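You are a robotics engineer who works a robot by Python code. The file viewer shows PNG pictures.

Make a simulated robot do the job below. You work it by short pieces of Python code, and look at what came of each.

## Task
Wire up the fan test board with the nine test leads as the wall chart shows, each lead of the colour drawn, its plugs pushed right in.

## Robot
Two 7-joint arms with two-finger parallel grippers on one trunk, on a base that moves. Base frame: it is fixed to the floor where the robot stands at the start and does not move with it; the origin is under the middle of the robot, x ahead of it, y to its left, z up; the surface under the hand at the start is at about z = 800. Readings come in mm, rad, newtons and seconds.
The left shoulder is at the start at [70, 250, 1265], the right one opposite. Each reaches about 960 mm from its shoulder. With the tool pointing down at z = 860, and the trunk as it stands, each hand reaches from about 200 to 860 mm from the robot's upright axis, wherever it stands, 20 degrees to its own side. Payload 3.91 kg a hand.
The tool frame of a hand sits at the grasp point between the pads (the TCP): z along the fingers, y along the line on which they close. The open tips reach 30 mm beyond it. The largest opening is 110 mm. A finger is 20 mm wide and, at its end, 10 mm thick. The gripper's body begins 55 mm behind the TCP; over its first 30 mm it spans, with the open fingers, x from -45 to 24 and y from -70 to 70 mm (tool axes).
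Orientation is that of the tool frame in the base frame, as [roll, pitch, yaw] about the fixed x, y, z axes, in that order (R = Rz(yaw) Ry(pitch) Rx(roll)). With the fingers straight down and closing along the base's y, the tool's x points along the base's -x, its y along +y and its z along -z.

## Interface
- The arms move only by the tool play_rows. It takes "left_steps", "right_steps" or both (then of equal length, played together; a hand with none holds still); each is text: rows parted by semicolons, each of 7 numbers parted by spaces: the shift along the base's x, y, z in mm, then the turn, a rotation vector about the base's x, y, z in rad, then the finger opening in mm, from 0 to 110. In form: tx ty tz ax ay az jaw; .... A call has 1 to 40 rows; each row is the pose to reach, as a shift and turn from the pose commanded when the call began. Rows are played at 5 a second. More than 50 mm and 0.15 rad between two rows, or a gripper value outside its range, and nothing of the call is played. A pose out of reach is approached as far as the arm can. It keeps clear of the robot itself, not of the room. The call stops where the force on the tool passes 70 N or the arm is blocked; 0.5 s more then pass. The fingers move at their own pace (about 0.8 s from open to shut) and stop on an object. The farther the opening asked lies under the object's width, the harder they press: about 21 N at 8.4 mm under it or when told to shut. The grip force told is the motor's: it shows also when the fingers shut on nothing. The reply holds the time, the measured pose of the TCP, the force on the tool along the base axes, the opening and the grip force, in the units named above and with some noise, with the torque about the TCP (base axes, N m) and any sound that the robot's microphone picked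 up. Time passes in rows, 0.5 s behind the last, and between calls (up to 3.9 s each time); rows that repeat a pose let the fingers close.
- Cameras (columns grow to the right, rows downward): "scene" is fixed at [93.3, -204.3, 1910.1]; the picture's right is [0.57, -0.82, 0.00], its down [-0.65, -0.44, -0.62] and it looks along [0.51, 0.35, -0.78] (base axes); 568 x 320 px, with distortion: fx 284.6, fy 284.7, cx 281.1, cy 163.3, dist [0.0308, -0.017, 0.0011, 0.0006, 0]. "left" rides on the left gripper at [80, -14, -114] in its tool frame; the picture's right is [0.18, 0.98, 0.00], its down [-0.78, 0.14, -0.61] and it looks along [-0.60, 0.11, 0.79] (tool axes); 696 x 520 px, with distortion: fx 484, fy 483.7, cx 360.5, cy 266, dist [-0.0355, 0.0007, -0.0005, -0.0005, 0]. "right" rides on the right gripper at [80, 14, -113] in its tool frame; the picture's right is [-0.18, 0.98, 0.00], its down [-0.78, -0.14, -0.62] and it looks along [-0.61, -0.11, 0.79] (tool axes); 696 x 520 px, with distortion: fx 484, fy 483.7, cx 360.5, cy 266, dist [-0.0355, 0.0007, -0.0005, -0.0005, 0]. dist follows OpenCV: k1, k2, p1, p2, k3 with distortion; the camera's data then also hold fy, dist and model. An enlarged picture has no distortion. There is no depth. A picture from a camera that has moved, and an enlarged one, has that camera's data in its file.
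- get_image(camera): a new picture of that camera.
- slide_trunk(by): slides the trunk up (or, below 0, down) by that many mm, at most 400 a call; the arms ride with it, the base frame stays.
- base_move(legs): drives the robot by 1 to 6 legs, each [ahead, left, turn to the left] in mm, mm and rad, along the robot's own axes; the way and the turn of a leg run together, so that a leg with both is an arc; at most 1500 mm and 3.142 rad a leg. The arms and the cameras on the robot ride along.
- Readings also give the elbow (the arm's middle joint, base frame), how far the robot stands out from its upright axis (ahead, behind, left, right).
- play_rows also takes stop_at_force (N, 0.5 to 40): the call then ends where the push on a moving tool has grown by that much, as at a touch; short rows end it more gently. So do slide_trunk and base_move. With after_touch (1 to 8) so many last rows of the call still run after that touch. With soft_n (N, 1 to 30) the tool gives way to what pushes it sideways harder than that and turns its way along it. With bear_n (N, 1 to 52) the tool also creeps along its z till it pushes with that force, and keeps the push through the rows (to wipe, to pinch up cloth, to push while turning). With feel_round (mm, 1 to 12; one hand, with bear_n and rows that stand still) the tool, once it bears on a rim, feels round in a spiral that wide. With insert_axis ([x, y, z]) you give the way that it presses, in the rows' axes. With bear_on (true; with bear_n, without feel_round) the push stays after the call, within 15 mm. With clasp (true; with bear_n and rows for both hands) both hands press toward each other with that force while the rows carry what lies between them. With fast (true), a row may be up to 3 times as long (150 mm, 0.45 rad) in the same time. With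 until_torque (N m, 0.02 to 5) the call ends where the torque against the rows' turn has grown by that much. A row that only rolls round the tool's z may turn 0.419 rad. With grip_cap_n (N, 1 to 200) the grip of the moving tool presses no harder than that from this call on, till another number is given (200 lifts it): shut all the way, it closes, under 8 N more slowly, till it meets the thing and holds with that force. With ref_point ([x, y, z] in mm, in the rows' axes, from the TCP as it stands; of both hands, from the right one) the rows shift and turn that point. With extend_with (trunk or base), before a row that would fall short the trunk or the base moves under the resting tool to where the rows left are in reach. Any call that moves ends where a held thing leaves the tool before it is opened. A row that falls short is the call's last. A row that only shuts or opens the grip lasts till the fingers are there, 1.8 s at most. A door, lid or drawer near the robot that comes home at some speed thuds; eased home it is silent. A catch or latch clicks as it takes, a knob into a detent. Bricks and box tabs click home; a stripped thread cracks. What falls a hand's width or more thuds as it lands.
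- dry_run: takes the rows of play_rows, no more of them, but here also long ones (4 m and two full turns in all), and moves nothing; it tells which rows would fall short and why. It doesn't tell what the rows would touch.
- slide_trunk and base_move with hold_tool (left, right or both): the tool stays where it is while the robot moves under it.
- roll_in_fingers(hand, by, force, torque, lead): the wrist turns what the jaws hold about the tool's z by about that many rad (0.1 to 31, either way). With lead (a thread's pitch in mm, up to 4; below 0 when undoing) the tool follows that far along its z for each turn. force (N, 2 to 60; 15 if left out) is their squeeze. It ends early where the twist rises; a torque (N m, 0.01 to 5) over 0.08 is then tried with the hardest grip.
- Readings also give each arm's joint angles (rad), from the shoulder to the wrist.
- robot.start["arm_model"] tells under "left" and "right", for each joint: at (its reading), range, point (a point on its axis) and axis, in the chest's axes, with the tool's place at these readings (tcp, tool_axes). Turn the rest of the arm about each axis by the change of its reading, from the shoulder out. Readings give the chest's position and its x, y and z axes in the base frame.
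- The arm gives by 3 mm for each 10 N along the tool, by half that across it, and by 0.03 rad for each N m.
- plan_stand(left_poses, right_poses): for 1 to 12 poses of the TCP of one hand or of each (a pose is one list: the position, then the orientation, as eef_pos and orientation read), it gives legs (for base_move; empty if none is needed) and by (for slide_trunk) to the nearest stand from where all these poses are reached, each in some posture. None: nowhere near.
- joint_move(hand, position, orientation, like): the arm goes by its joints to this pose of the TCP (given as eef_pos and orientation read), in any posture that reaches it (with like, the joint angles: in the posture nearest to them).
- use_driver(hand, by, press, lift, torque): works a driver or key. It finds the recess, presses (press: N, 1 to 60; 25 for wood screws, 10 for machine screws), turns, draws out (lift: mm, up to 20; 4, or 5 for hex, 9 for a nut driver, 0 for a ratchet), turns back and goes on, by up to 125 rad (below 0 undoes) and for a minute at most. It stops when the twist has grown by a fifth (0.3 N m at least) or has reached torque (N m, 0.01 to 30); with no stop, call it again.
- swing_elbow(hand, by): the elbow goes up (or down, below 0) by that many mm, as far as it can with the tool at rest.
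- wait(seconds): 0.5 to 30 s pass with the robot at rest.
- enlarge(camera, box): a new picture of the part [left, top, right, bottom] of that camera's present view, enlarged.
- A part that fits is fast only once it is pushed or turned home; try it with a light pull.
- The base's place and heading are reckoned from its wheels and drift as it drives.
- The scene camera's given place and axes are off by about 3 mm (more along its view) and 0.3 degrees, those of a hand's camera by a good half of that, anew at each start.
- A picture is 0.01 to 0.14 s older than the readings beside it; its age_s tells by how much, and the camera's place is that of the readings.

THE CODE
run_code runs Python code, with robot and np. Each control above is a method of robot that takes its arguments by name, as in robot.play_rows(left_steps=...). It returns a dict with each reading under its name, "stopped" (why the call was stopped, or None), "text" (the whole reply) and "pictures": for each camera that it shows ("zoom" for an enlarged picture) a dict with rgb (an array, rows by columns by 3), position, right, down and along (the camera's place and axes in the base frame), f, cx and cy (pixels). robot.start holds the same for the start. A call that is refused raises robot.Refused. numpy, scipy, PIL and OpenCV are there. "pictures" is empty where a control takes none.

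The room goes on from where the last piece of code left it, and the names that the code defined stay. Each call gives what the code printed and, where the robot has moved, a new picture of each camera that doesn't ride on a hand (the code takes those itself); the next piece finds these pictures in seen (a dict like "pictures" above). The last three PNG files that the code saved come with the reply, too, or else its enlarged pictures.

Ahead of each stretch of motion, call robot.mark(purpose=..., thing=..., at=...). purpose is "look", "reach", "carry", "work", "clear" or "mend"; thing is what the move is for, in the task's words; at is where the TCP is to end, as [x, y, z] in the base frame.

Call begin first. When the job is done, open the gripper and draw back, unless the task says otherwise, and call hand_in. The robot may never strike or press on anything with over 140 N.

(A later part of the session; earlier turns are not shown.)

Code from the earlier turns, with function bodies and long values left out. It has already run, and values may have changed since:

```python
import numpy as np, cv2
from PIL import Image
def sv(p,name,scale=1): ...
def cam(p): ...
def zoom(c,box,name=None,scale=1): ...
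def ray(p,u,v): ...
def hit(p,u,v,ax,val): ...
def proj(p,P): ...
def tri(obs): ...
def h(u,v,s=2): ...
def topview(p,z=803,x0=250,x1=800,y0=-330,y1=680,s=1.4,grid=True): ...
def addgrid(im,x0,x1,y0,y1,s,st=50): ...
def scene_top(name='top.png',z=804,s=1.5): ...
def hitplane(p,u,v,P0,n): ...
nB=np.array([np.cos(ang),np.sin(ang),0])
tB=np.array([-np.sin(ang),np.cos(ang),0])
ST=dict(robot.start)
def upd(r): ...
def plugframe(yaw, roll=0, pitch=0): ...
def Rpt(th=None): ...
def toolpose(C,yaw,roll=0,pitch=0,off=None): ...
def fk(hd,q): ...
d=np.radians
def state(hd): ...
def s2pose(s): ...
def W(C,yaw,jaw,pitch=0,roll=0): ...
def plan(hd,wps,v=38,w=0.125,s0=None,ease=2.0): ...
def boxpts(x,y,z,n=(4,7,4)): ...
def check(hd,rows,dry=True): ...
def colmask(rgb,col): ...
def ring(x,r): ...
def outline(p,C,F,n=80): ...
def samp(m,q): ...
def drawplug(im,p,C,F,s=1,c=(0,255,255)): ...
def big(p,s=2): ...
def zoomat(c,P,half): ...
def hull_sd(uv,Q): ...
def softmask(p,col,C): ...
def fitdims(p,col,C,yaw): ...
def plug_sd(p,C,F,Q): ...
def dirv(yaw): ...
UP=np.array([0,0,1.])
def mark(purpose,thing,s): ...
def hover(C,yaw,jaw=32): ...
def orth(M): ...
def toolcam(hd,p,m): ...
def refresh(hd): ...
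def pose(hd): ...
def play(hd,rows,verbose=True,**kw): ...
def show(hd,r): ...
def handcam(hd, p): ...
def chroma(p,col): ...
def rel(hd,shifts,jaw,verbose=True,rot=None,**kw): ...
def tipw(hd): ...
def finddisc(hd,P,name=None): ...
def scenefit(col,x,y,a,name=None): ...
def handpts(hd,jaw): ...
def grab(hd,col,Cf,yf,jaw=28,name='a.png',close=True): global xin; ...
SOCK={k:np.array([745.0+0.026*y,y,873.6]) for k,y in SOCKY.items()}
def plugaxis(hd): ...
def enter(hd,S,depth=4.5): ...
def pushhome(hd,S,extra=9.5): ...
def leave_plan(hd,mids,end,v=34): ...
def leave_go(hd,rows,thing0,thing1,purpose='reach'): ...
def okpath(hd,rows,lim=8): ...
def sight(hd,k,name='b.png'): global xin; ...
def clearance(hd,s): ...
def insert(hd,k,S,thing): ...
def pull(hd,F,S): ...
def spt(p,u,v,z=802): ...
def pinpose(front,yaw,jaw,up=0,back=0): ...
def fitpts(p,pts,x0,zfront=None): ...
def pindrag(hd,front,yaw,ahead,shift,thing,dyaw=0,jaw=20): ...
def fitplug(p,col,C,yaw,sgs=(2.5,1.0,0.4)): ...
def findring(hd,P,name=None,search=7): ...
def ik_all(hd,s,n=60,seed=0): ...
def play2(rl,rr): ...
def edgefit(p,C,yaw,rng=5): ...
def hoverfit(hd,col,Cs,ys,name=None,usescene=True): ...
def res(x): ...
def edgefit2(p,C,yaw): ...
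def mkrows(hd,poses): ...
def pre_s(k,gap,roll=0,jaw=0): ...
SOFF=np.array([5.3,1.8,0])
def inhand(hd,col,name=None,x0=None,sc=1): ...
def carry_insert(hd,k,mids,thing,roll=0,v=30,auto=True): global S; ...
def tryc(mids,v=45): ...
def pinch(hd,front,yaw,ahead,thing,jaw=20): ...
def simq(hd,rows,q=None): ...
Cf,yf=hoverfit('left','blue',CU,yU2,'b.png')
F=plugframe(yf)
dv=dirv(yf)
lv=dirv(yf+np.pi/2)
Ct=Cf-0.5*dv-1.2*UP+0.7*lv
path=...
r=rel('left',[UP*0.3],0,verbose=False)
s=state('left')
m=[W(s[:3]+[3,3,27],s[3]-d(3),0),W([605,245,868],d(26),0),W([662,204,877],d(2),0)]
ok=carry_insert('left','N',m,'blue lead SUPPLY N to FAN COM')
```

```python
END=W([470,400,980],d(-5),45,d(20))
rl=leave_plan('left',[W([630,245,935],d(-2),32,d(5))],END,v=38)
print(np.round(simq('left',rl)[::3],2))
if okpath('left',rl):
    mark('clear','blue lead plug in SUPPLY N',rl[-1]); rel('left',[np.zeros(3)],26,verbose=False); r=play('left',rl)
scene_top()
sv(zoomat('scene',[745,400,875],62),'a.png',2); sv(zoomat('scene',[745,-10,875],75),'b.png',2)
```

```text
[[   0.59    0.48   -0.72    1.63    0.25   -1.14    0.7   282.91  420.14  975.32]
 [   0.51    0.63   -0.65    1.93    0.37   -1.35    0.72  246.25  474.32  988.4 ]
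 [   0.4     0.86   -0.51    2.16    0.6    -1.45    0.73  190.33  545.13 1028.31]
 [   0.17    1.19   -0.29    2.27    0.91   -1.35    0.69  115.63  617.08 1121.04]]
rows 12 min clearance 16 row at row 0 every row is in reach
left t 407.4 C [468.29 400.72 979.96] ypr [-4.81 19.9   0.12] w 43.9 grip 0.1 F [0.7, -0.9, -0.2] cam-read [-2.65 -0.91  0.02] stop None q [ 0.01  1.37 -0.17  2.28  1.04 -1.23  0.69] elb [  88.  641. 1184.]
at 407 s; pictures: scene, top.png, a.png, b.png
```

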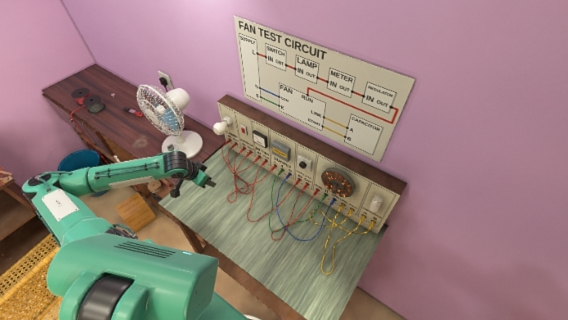

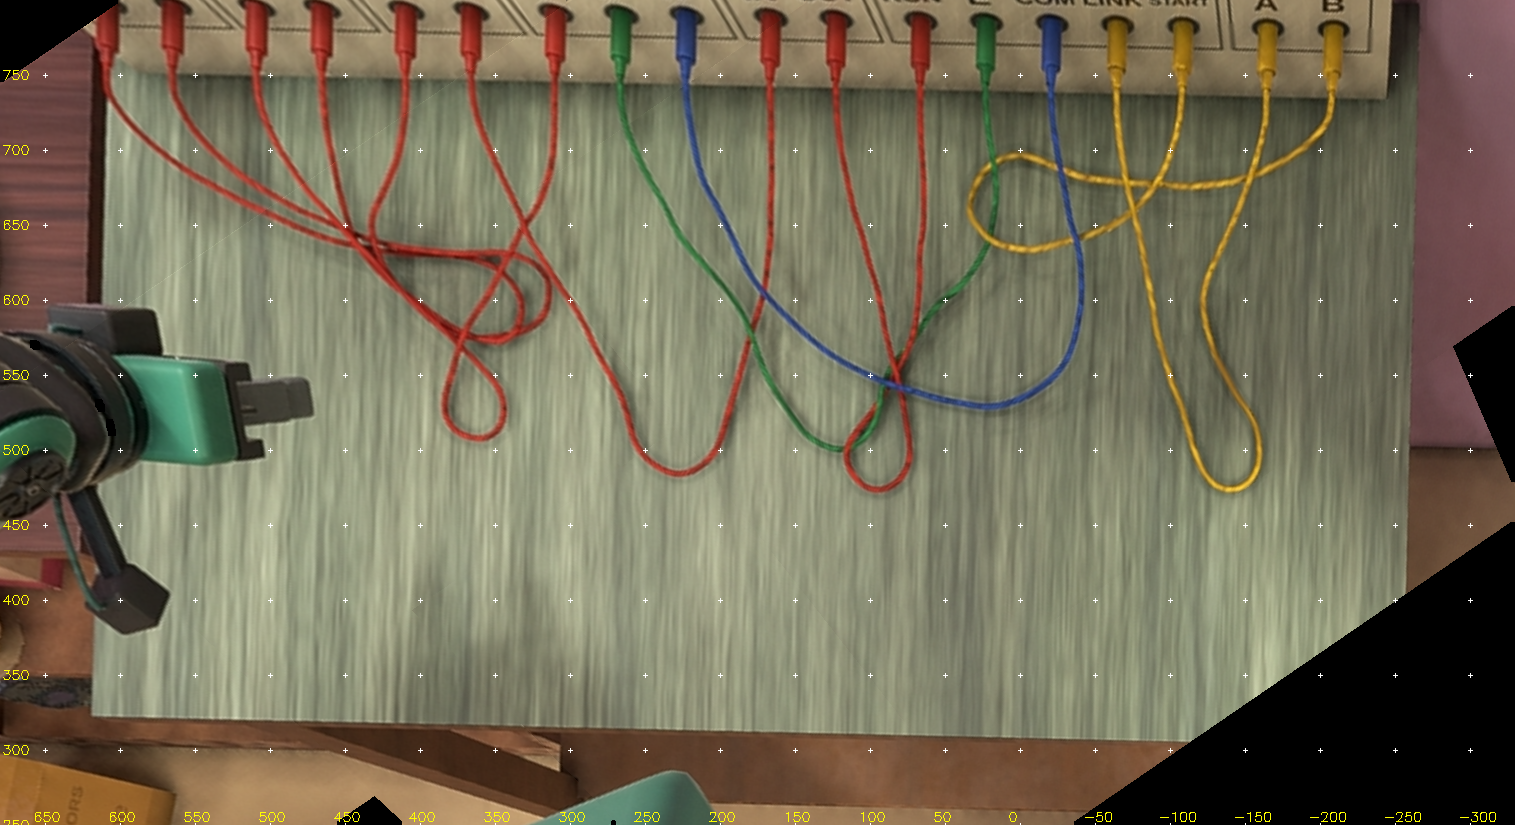

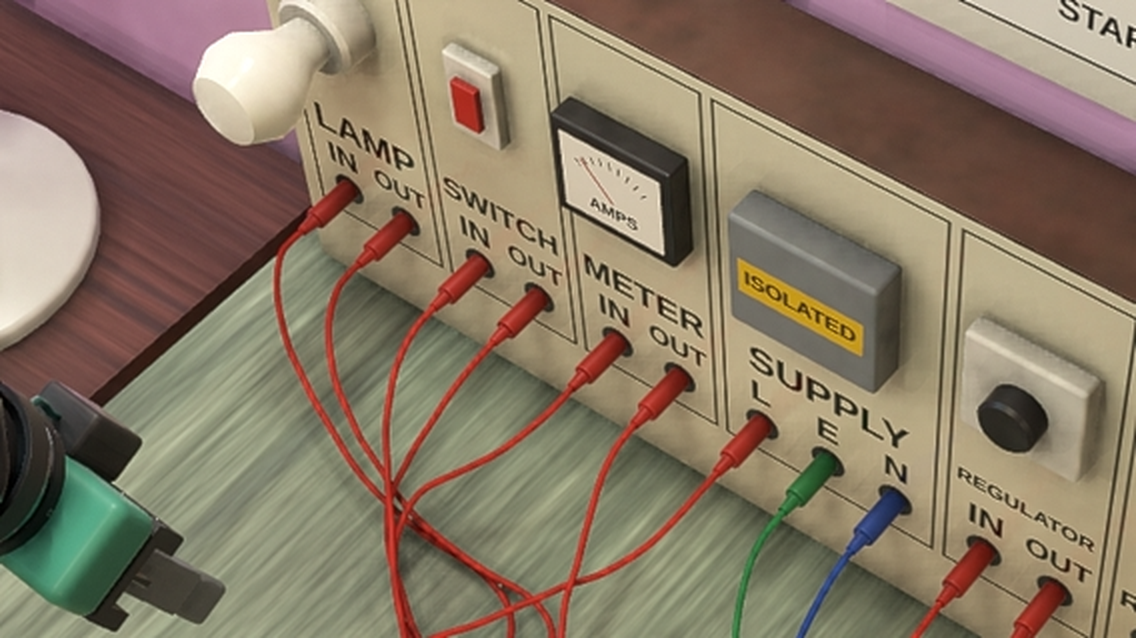

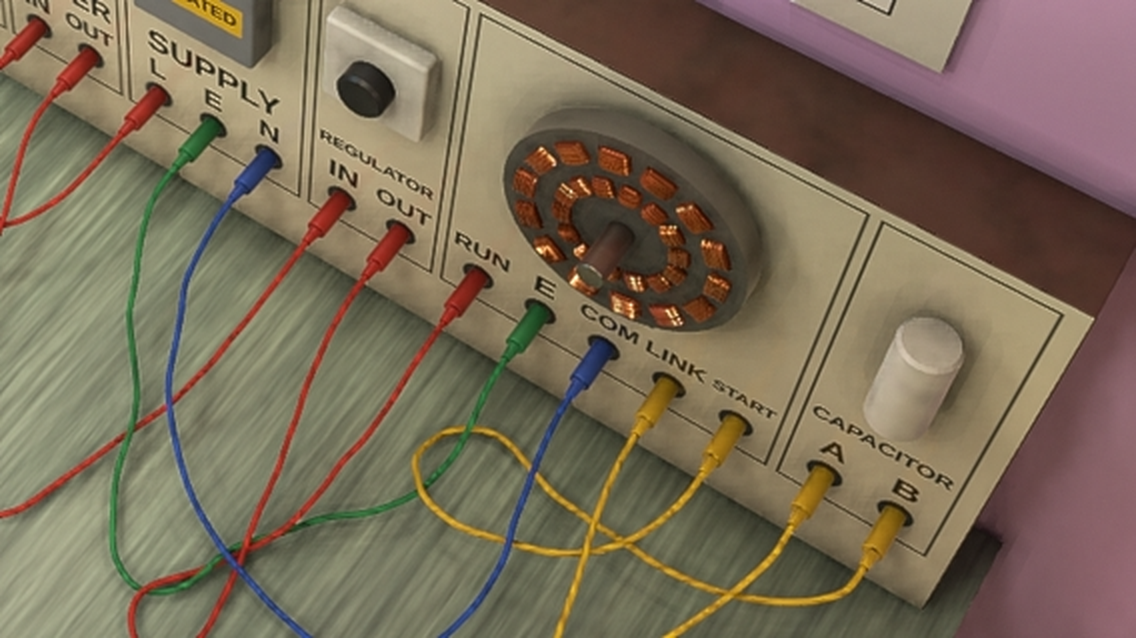

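```python
keys=sorted(SOCK,key=lambda k:-SOCK[k][1]); tiles=[]
for k in keys:
    S0=SOCK[k]; p=zoomat('scene',S0-15*nB,18)
    # rectify onto the horizontal plane through the sockets
    sc=6; U,Vv=np.meshgrid(np.arange(-18,18,1/sc),np.arange(-14,46,1/sc))
    P=S0[None]-SOFF*np.array([1,1,0])+U.reshape(-1,1)*(-tB)-Vv.reshape(-1,1)*nB; P[:,2]=869.5
    uv=proj(p,P).reshape(*U.shape,2).astype('float32')
    t=cv2.remap(np.ascontiguousarray(p['rgb']),uv[...,0],uv[...,1],cv2.INTER_CUBIC)
    cv2.putText(t,k,(4,20),cv2.FONT_HERSHEY_SIMPLEX,0.7,(255,255,255),2); tiles.append(t)
Image.fromarray(np.vstack([np.hstack(tiles[:9]),np.hstack(tiles[9:])])).save('a.png')
sv(zoom('scene',[225,10,425,165]),'b.png',2)
sv(zoomat('scene',[620,400,810],40),'c.png',2)
```

```text
at 407 s; pictures: a.png, b.png, c.png
```

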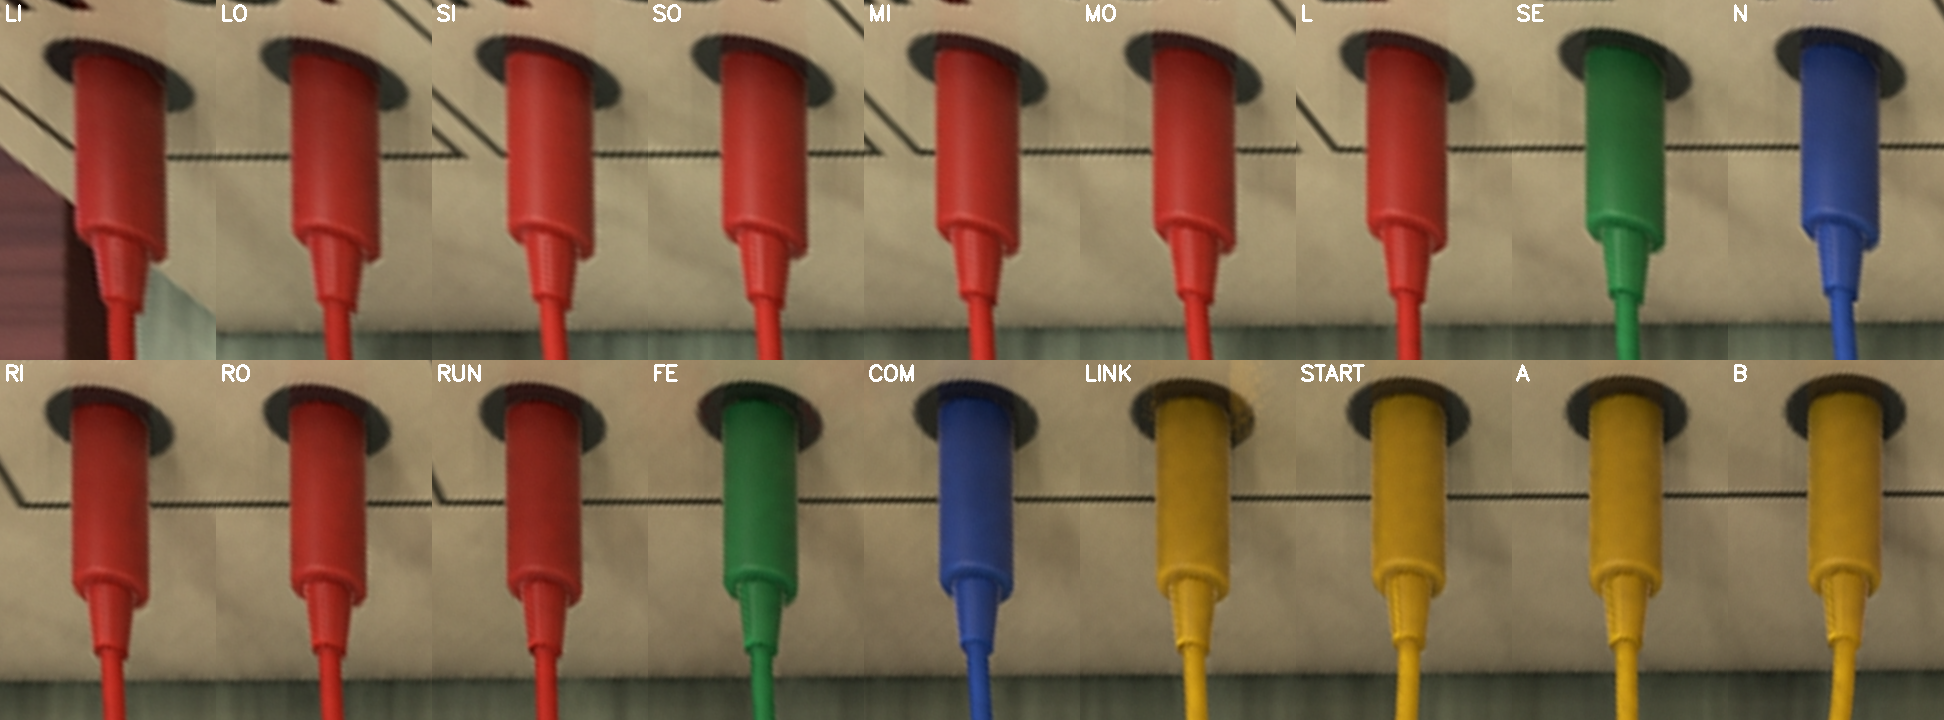

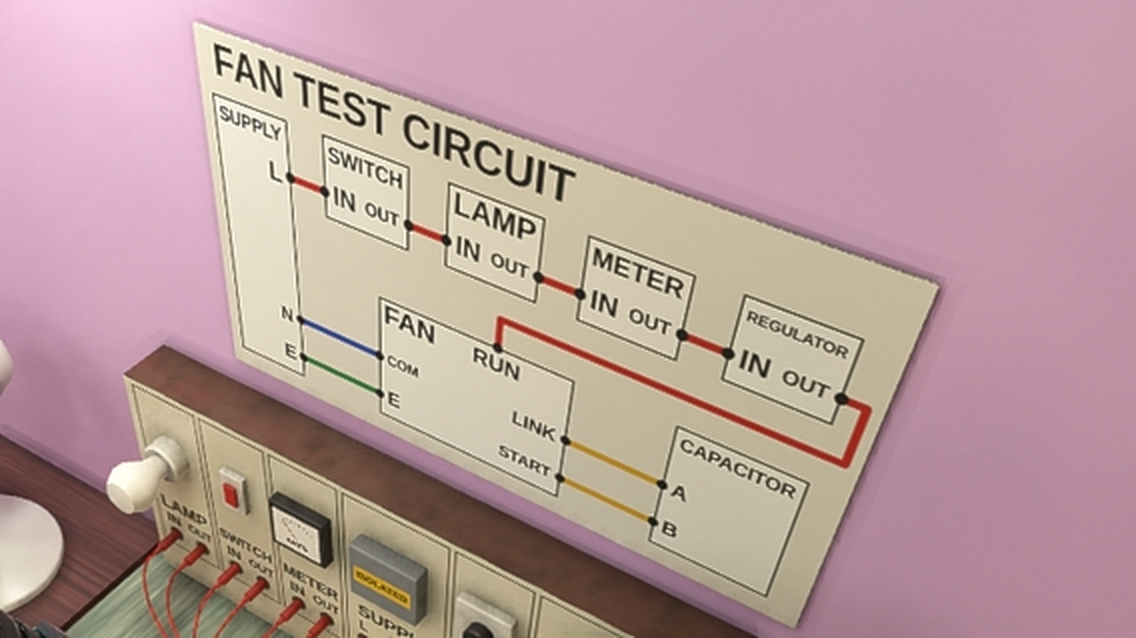

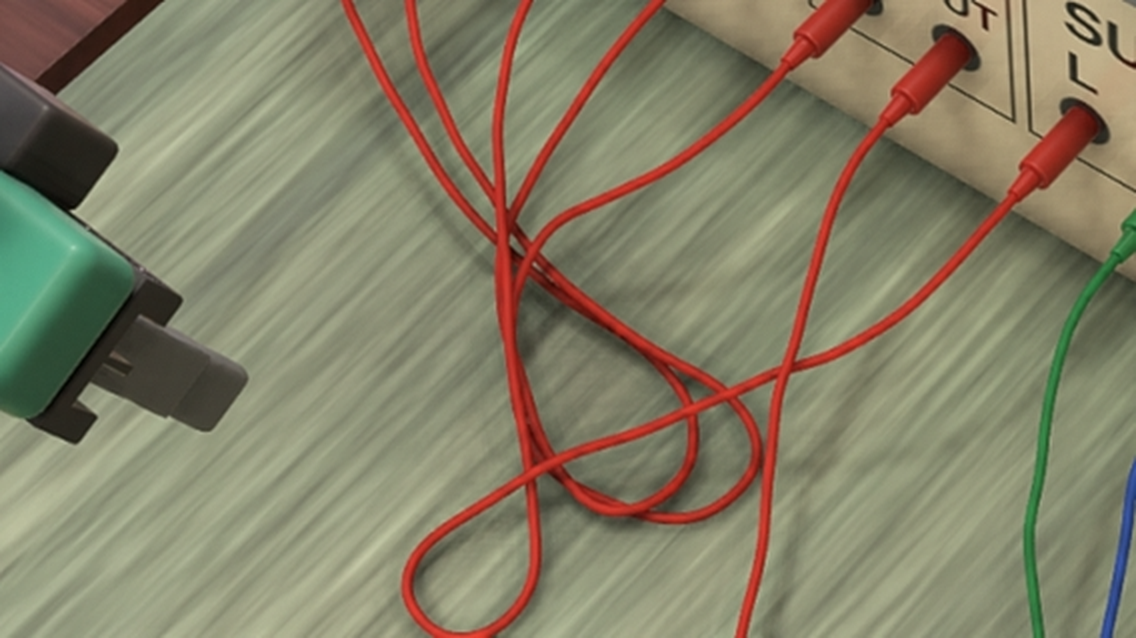

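Request:
hand_in()

```text
Handed in.
```

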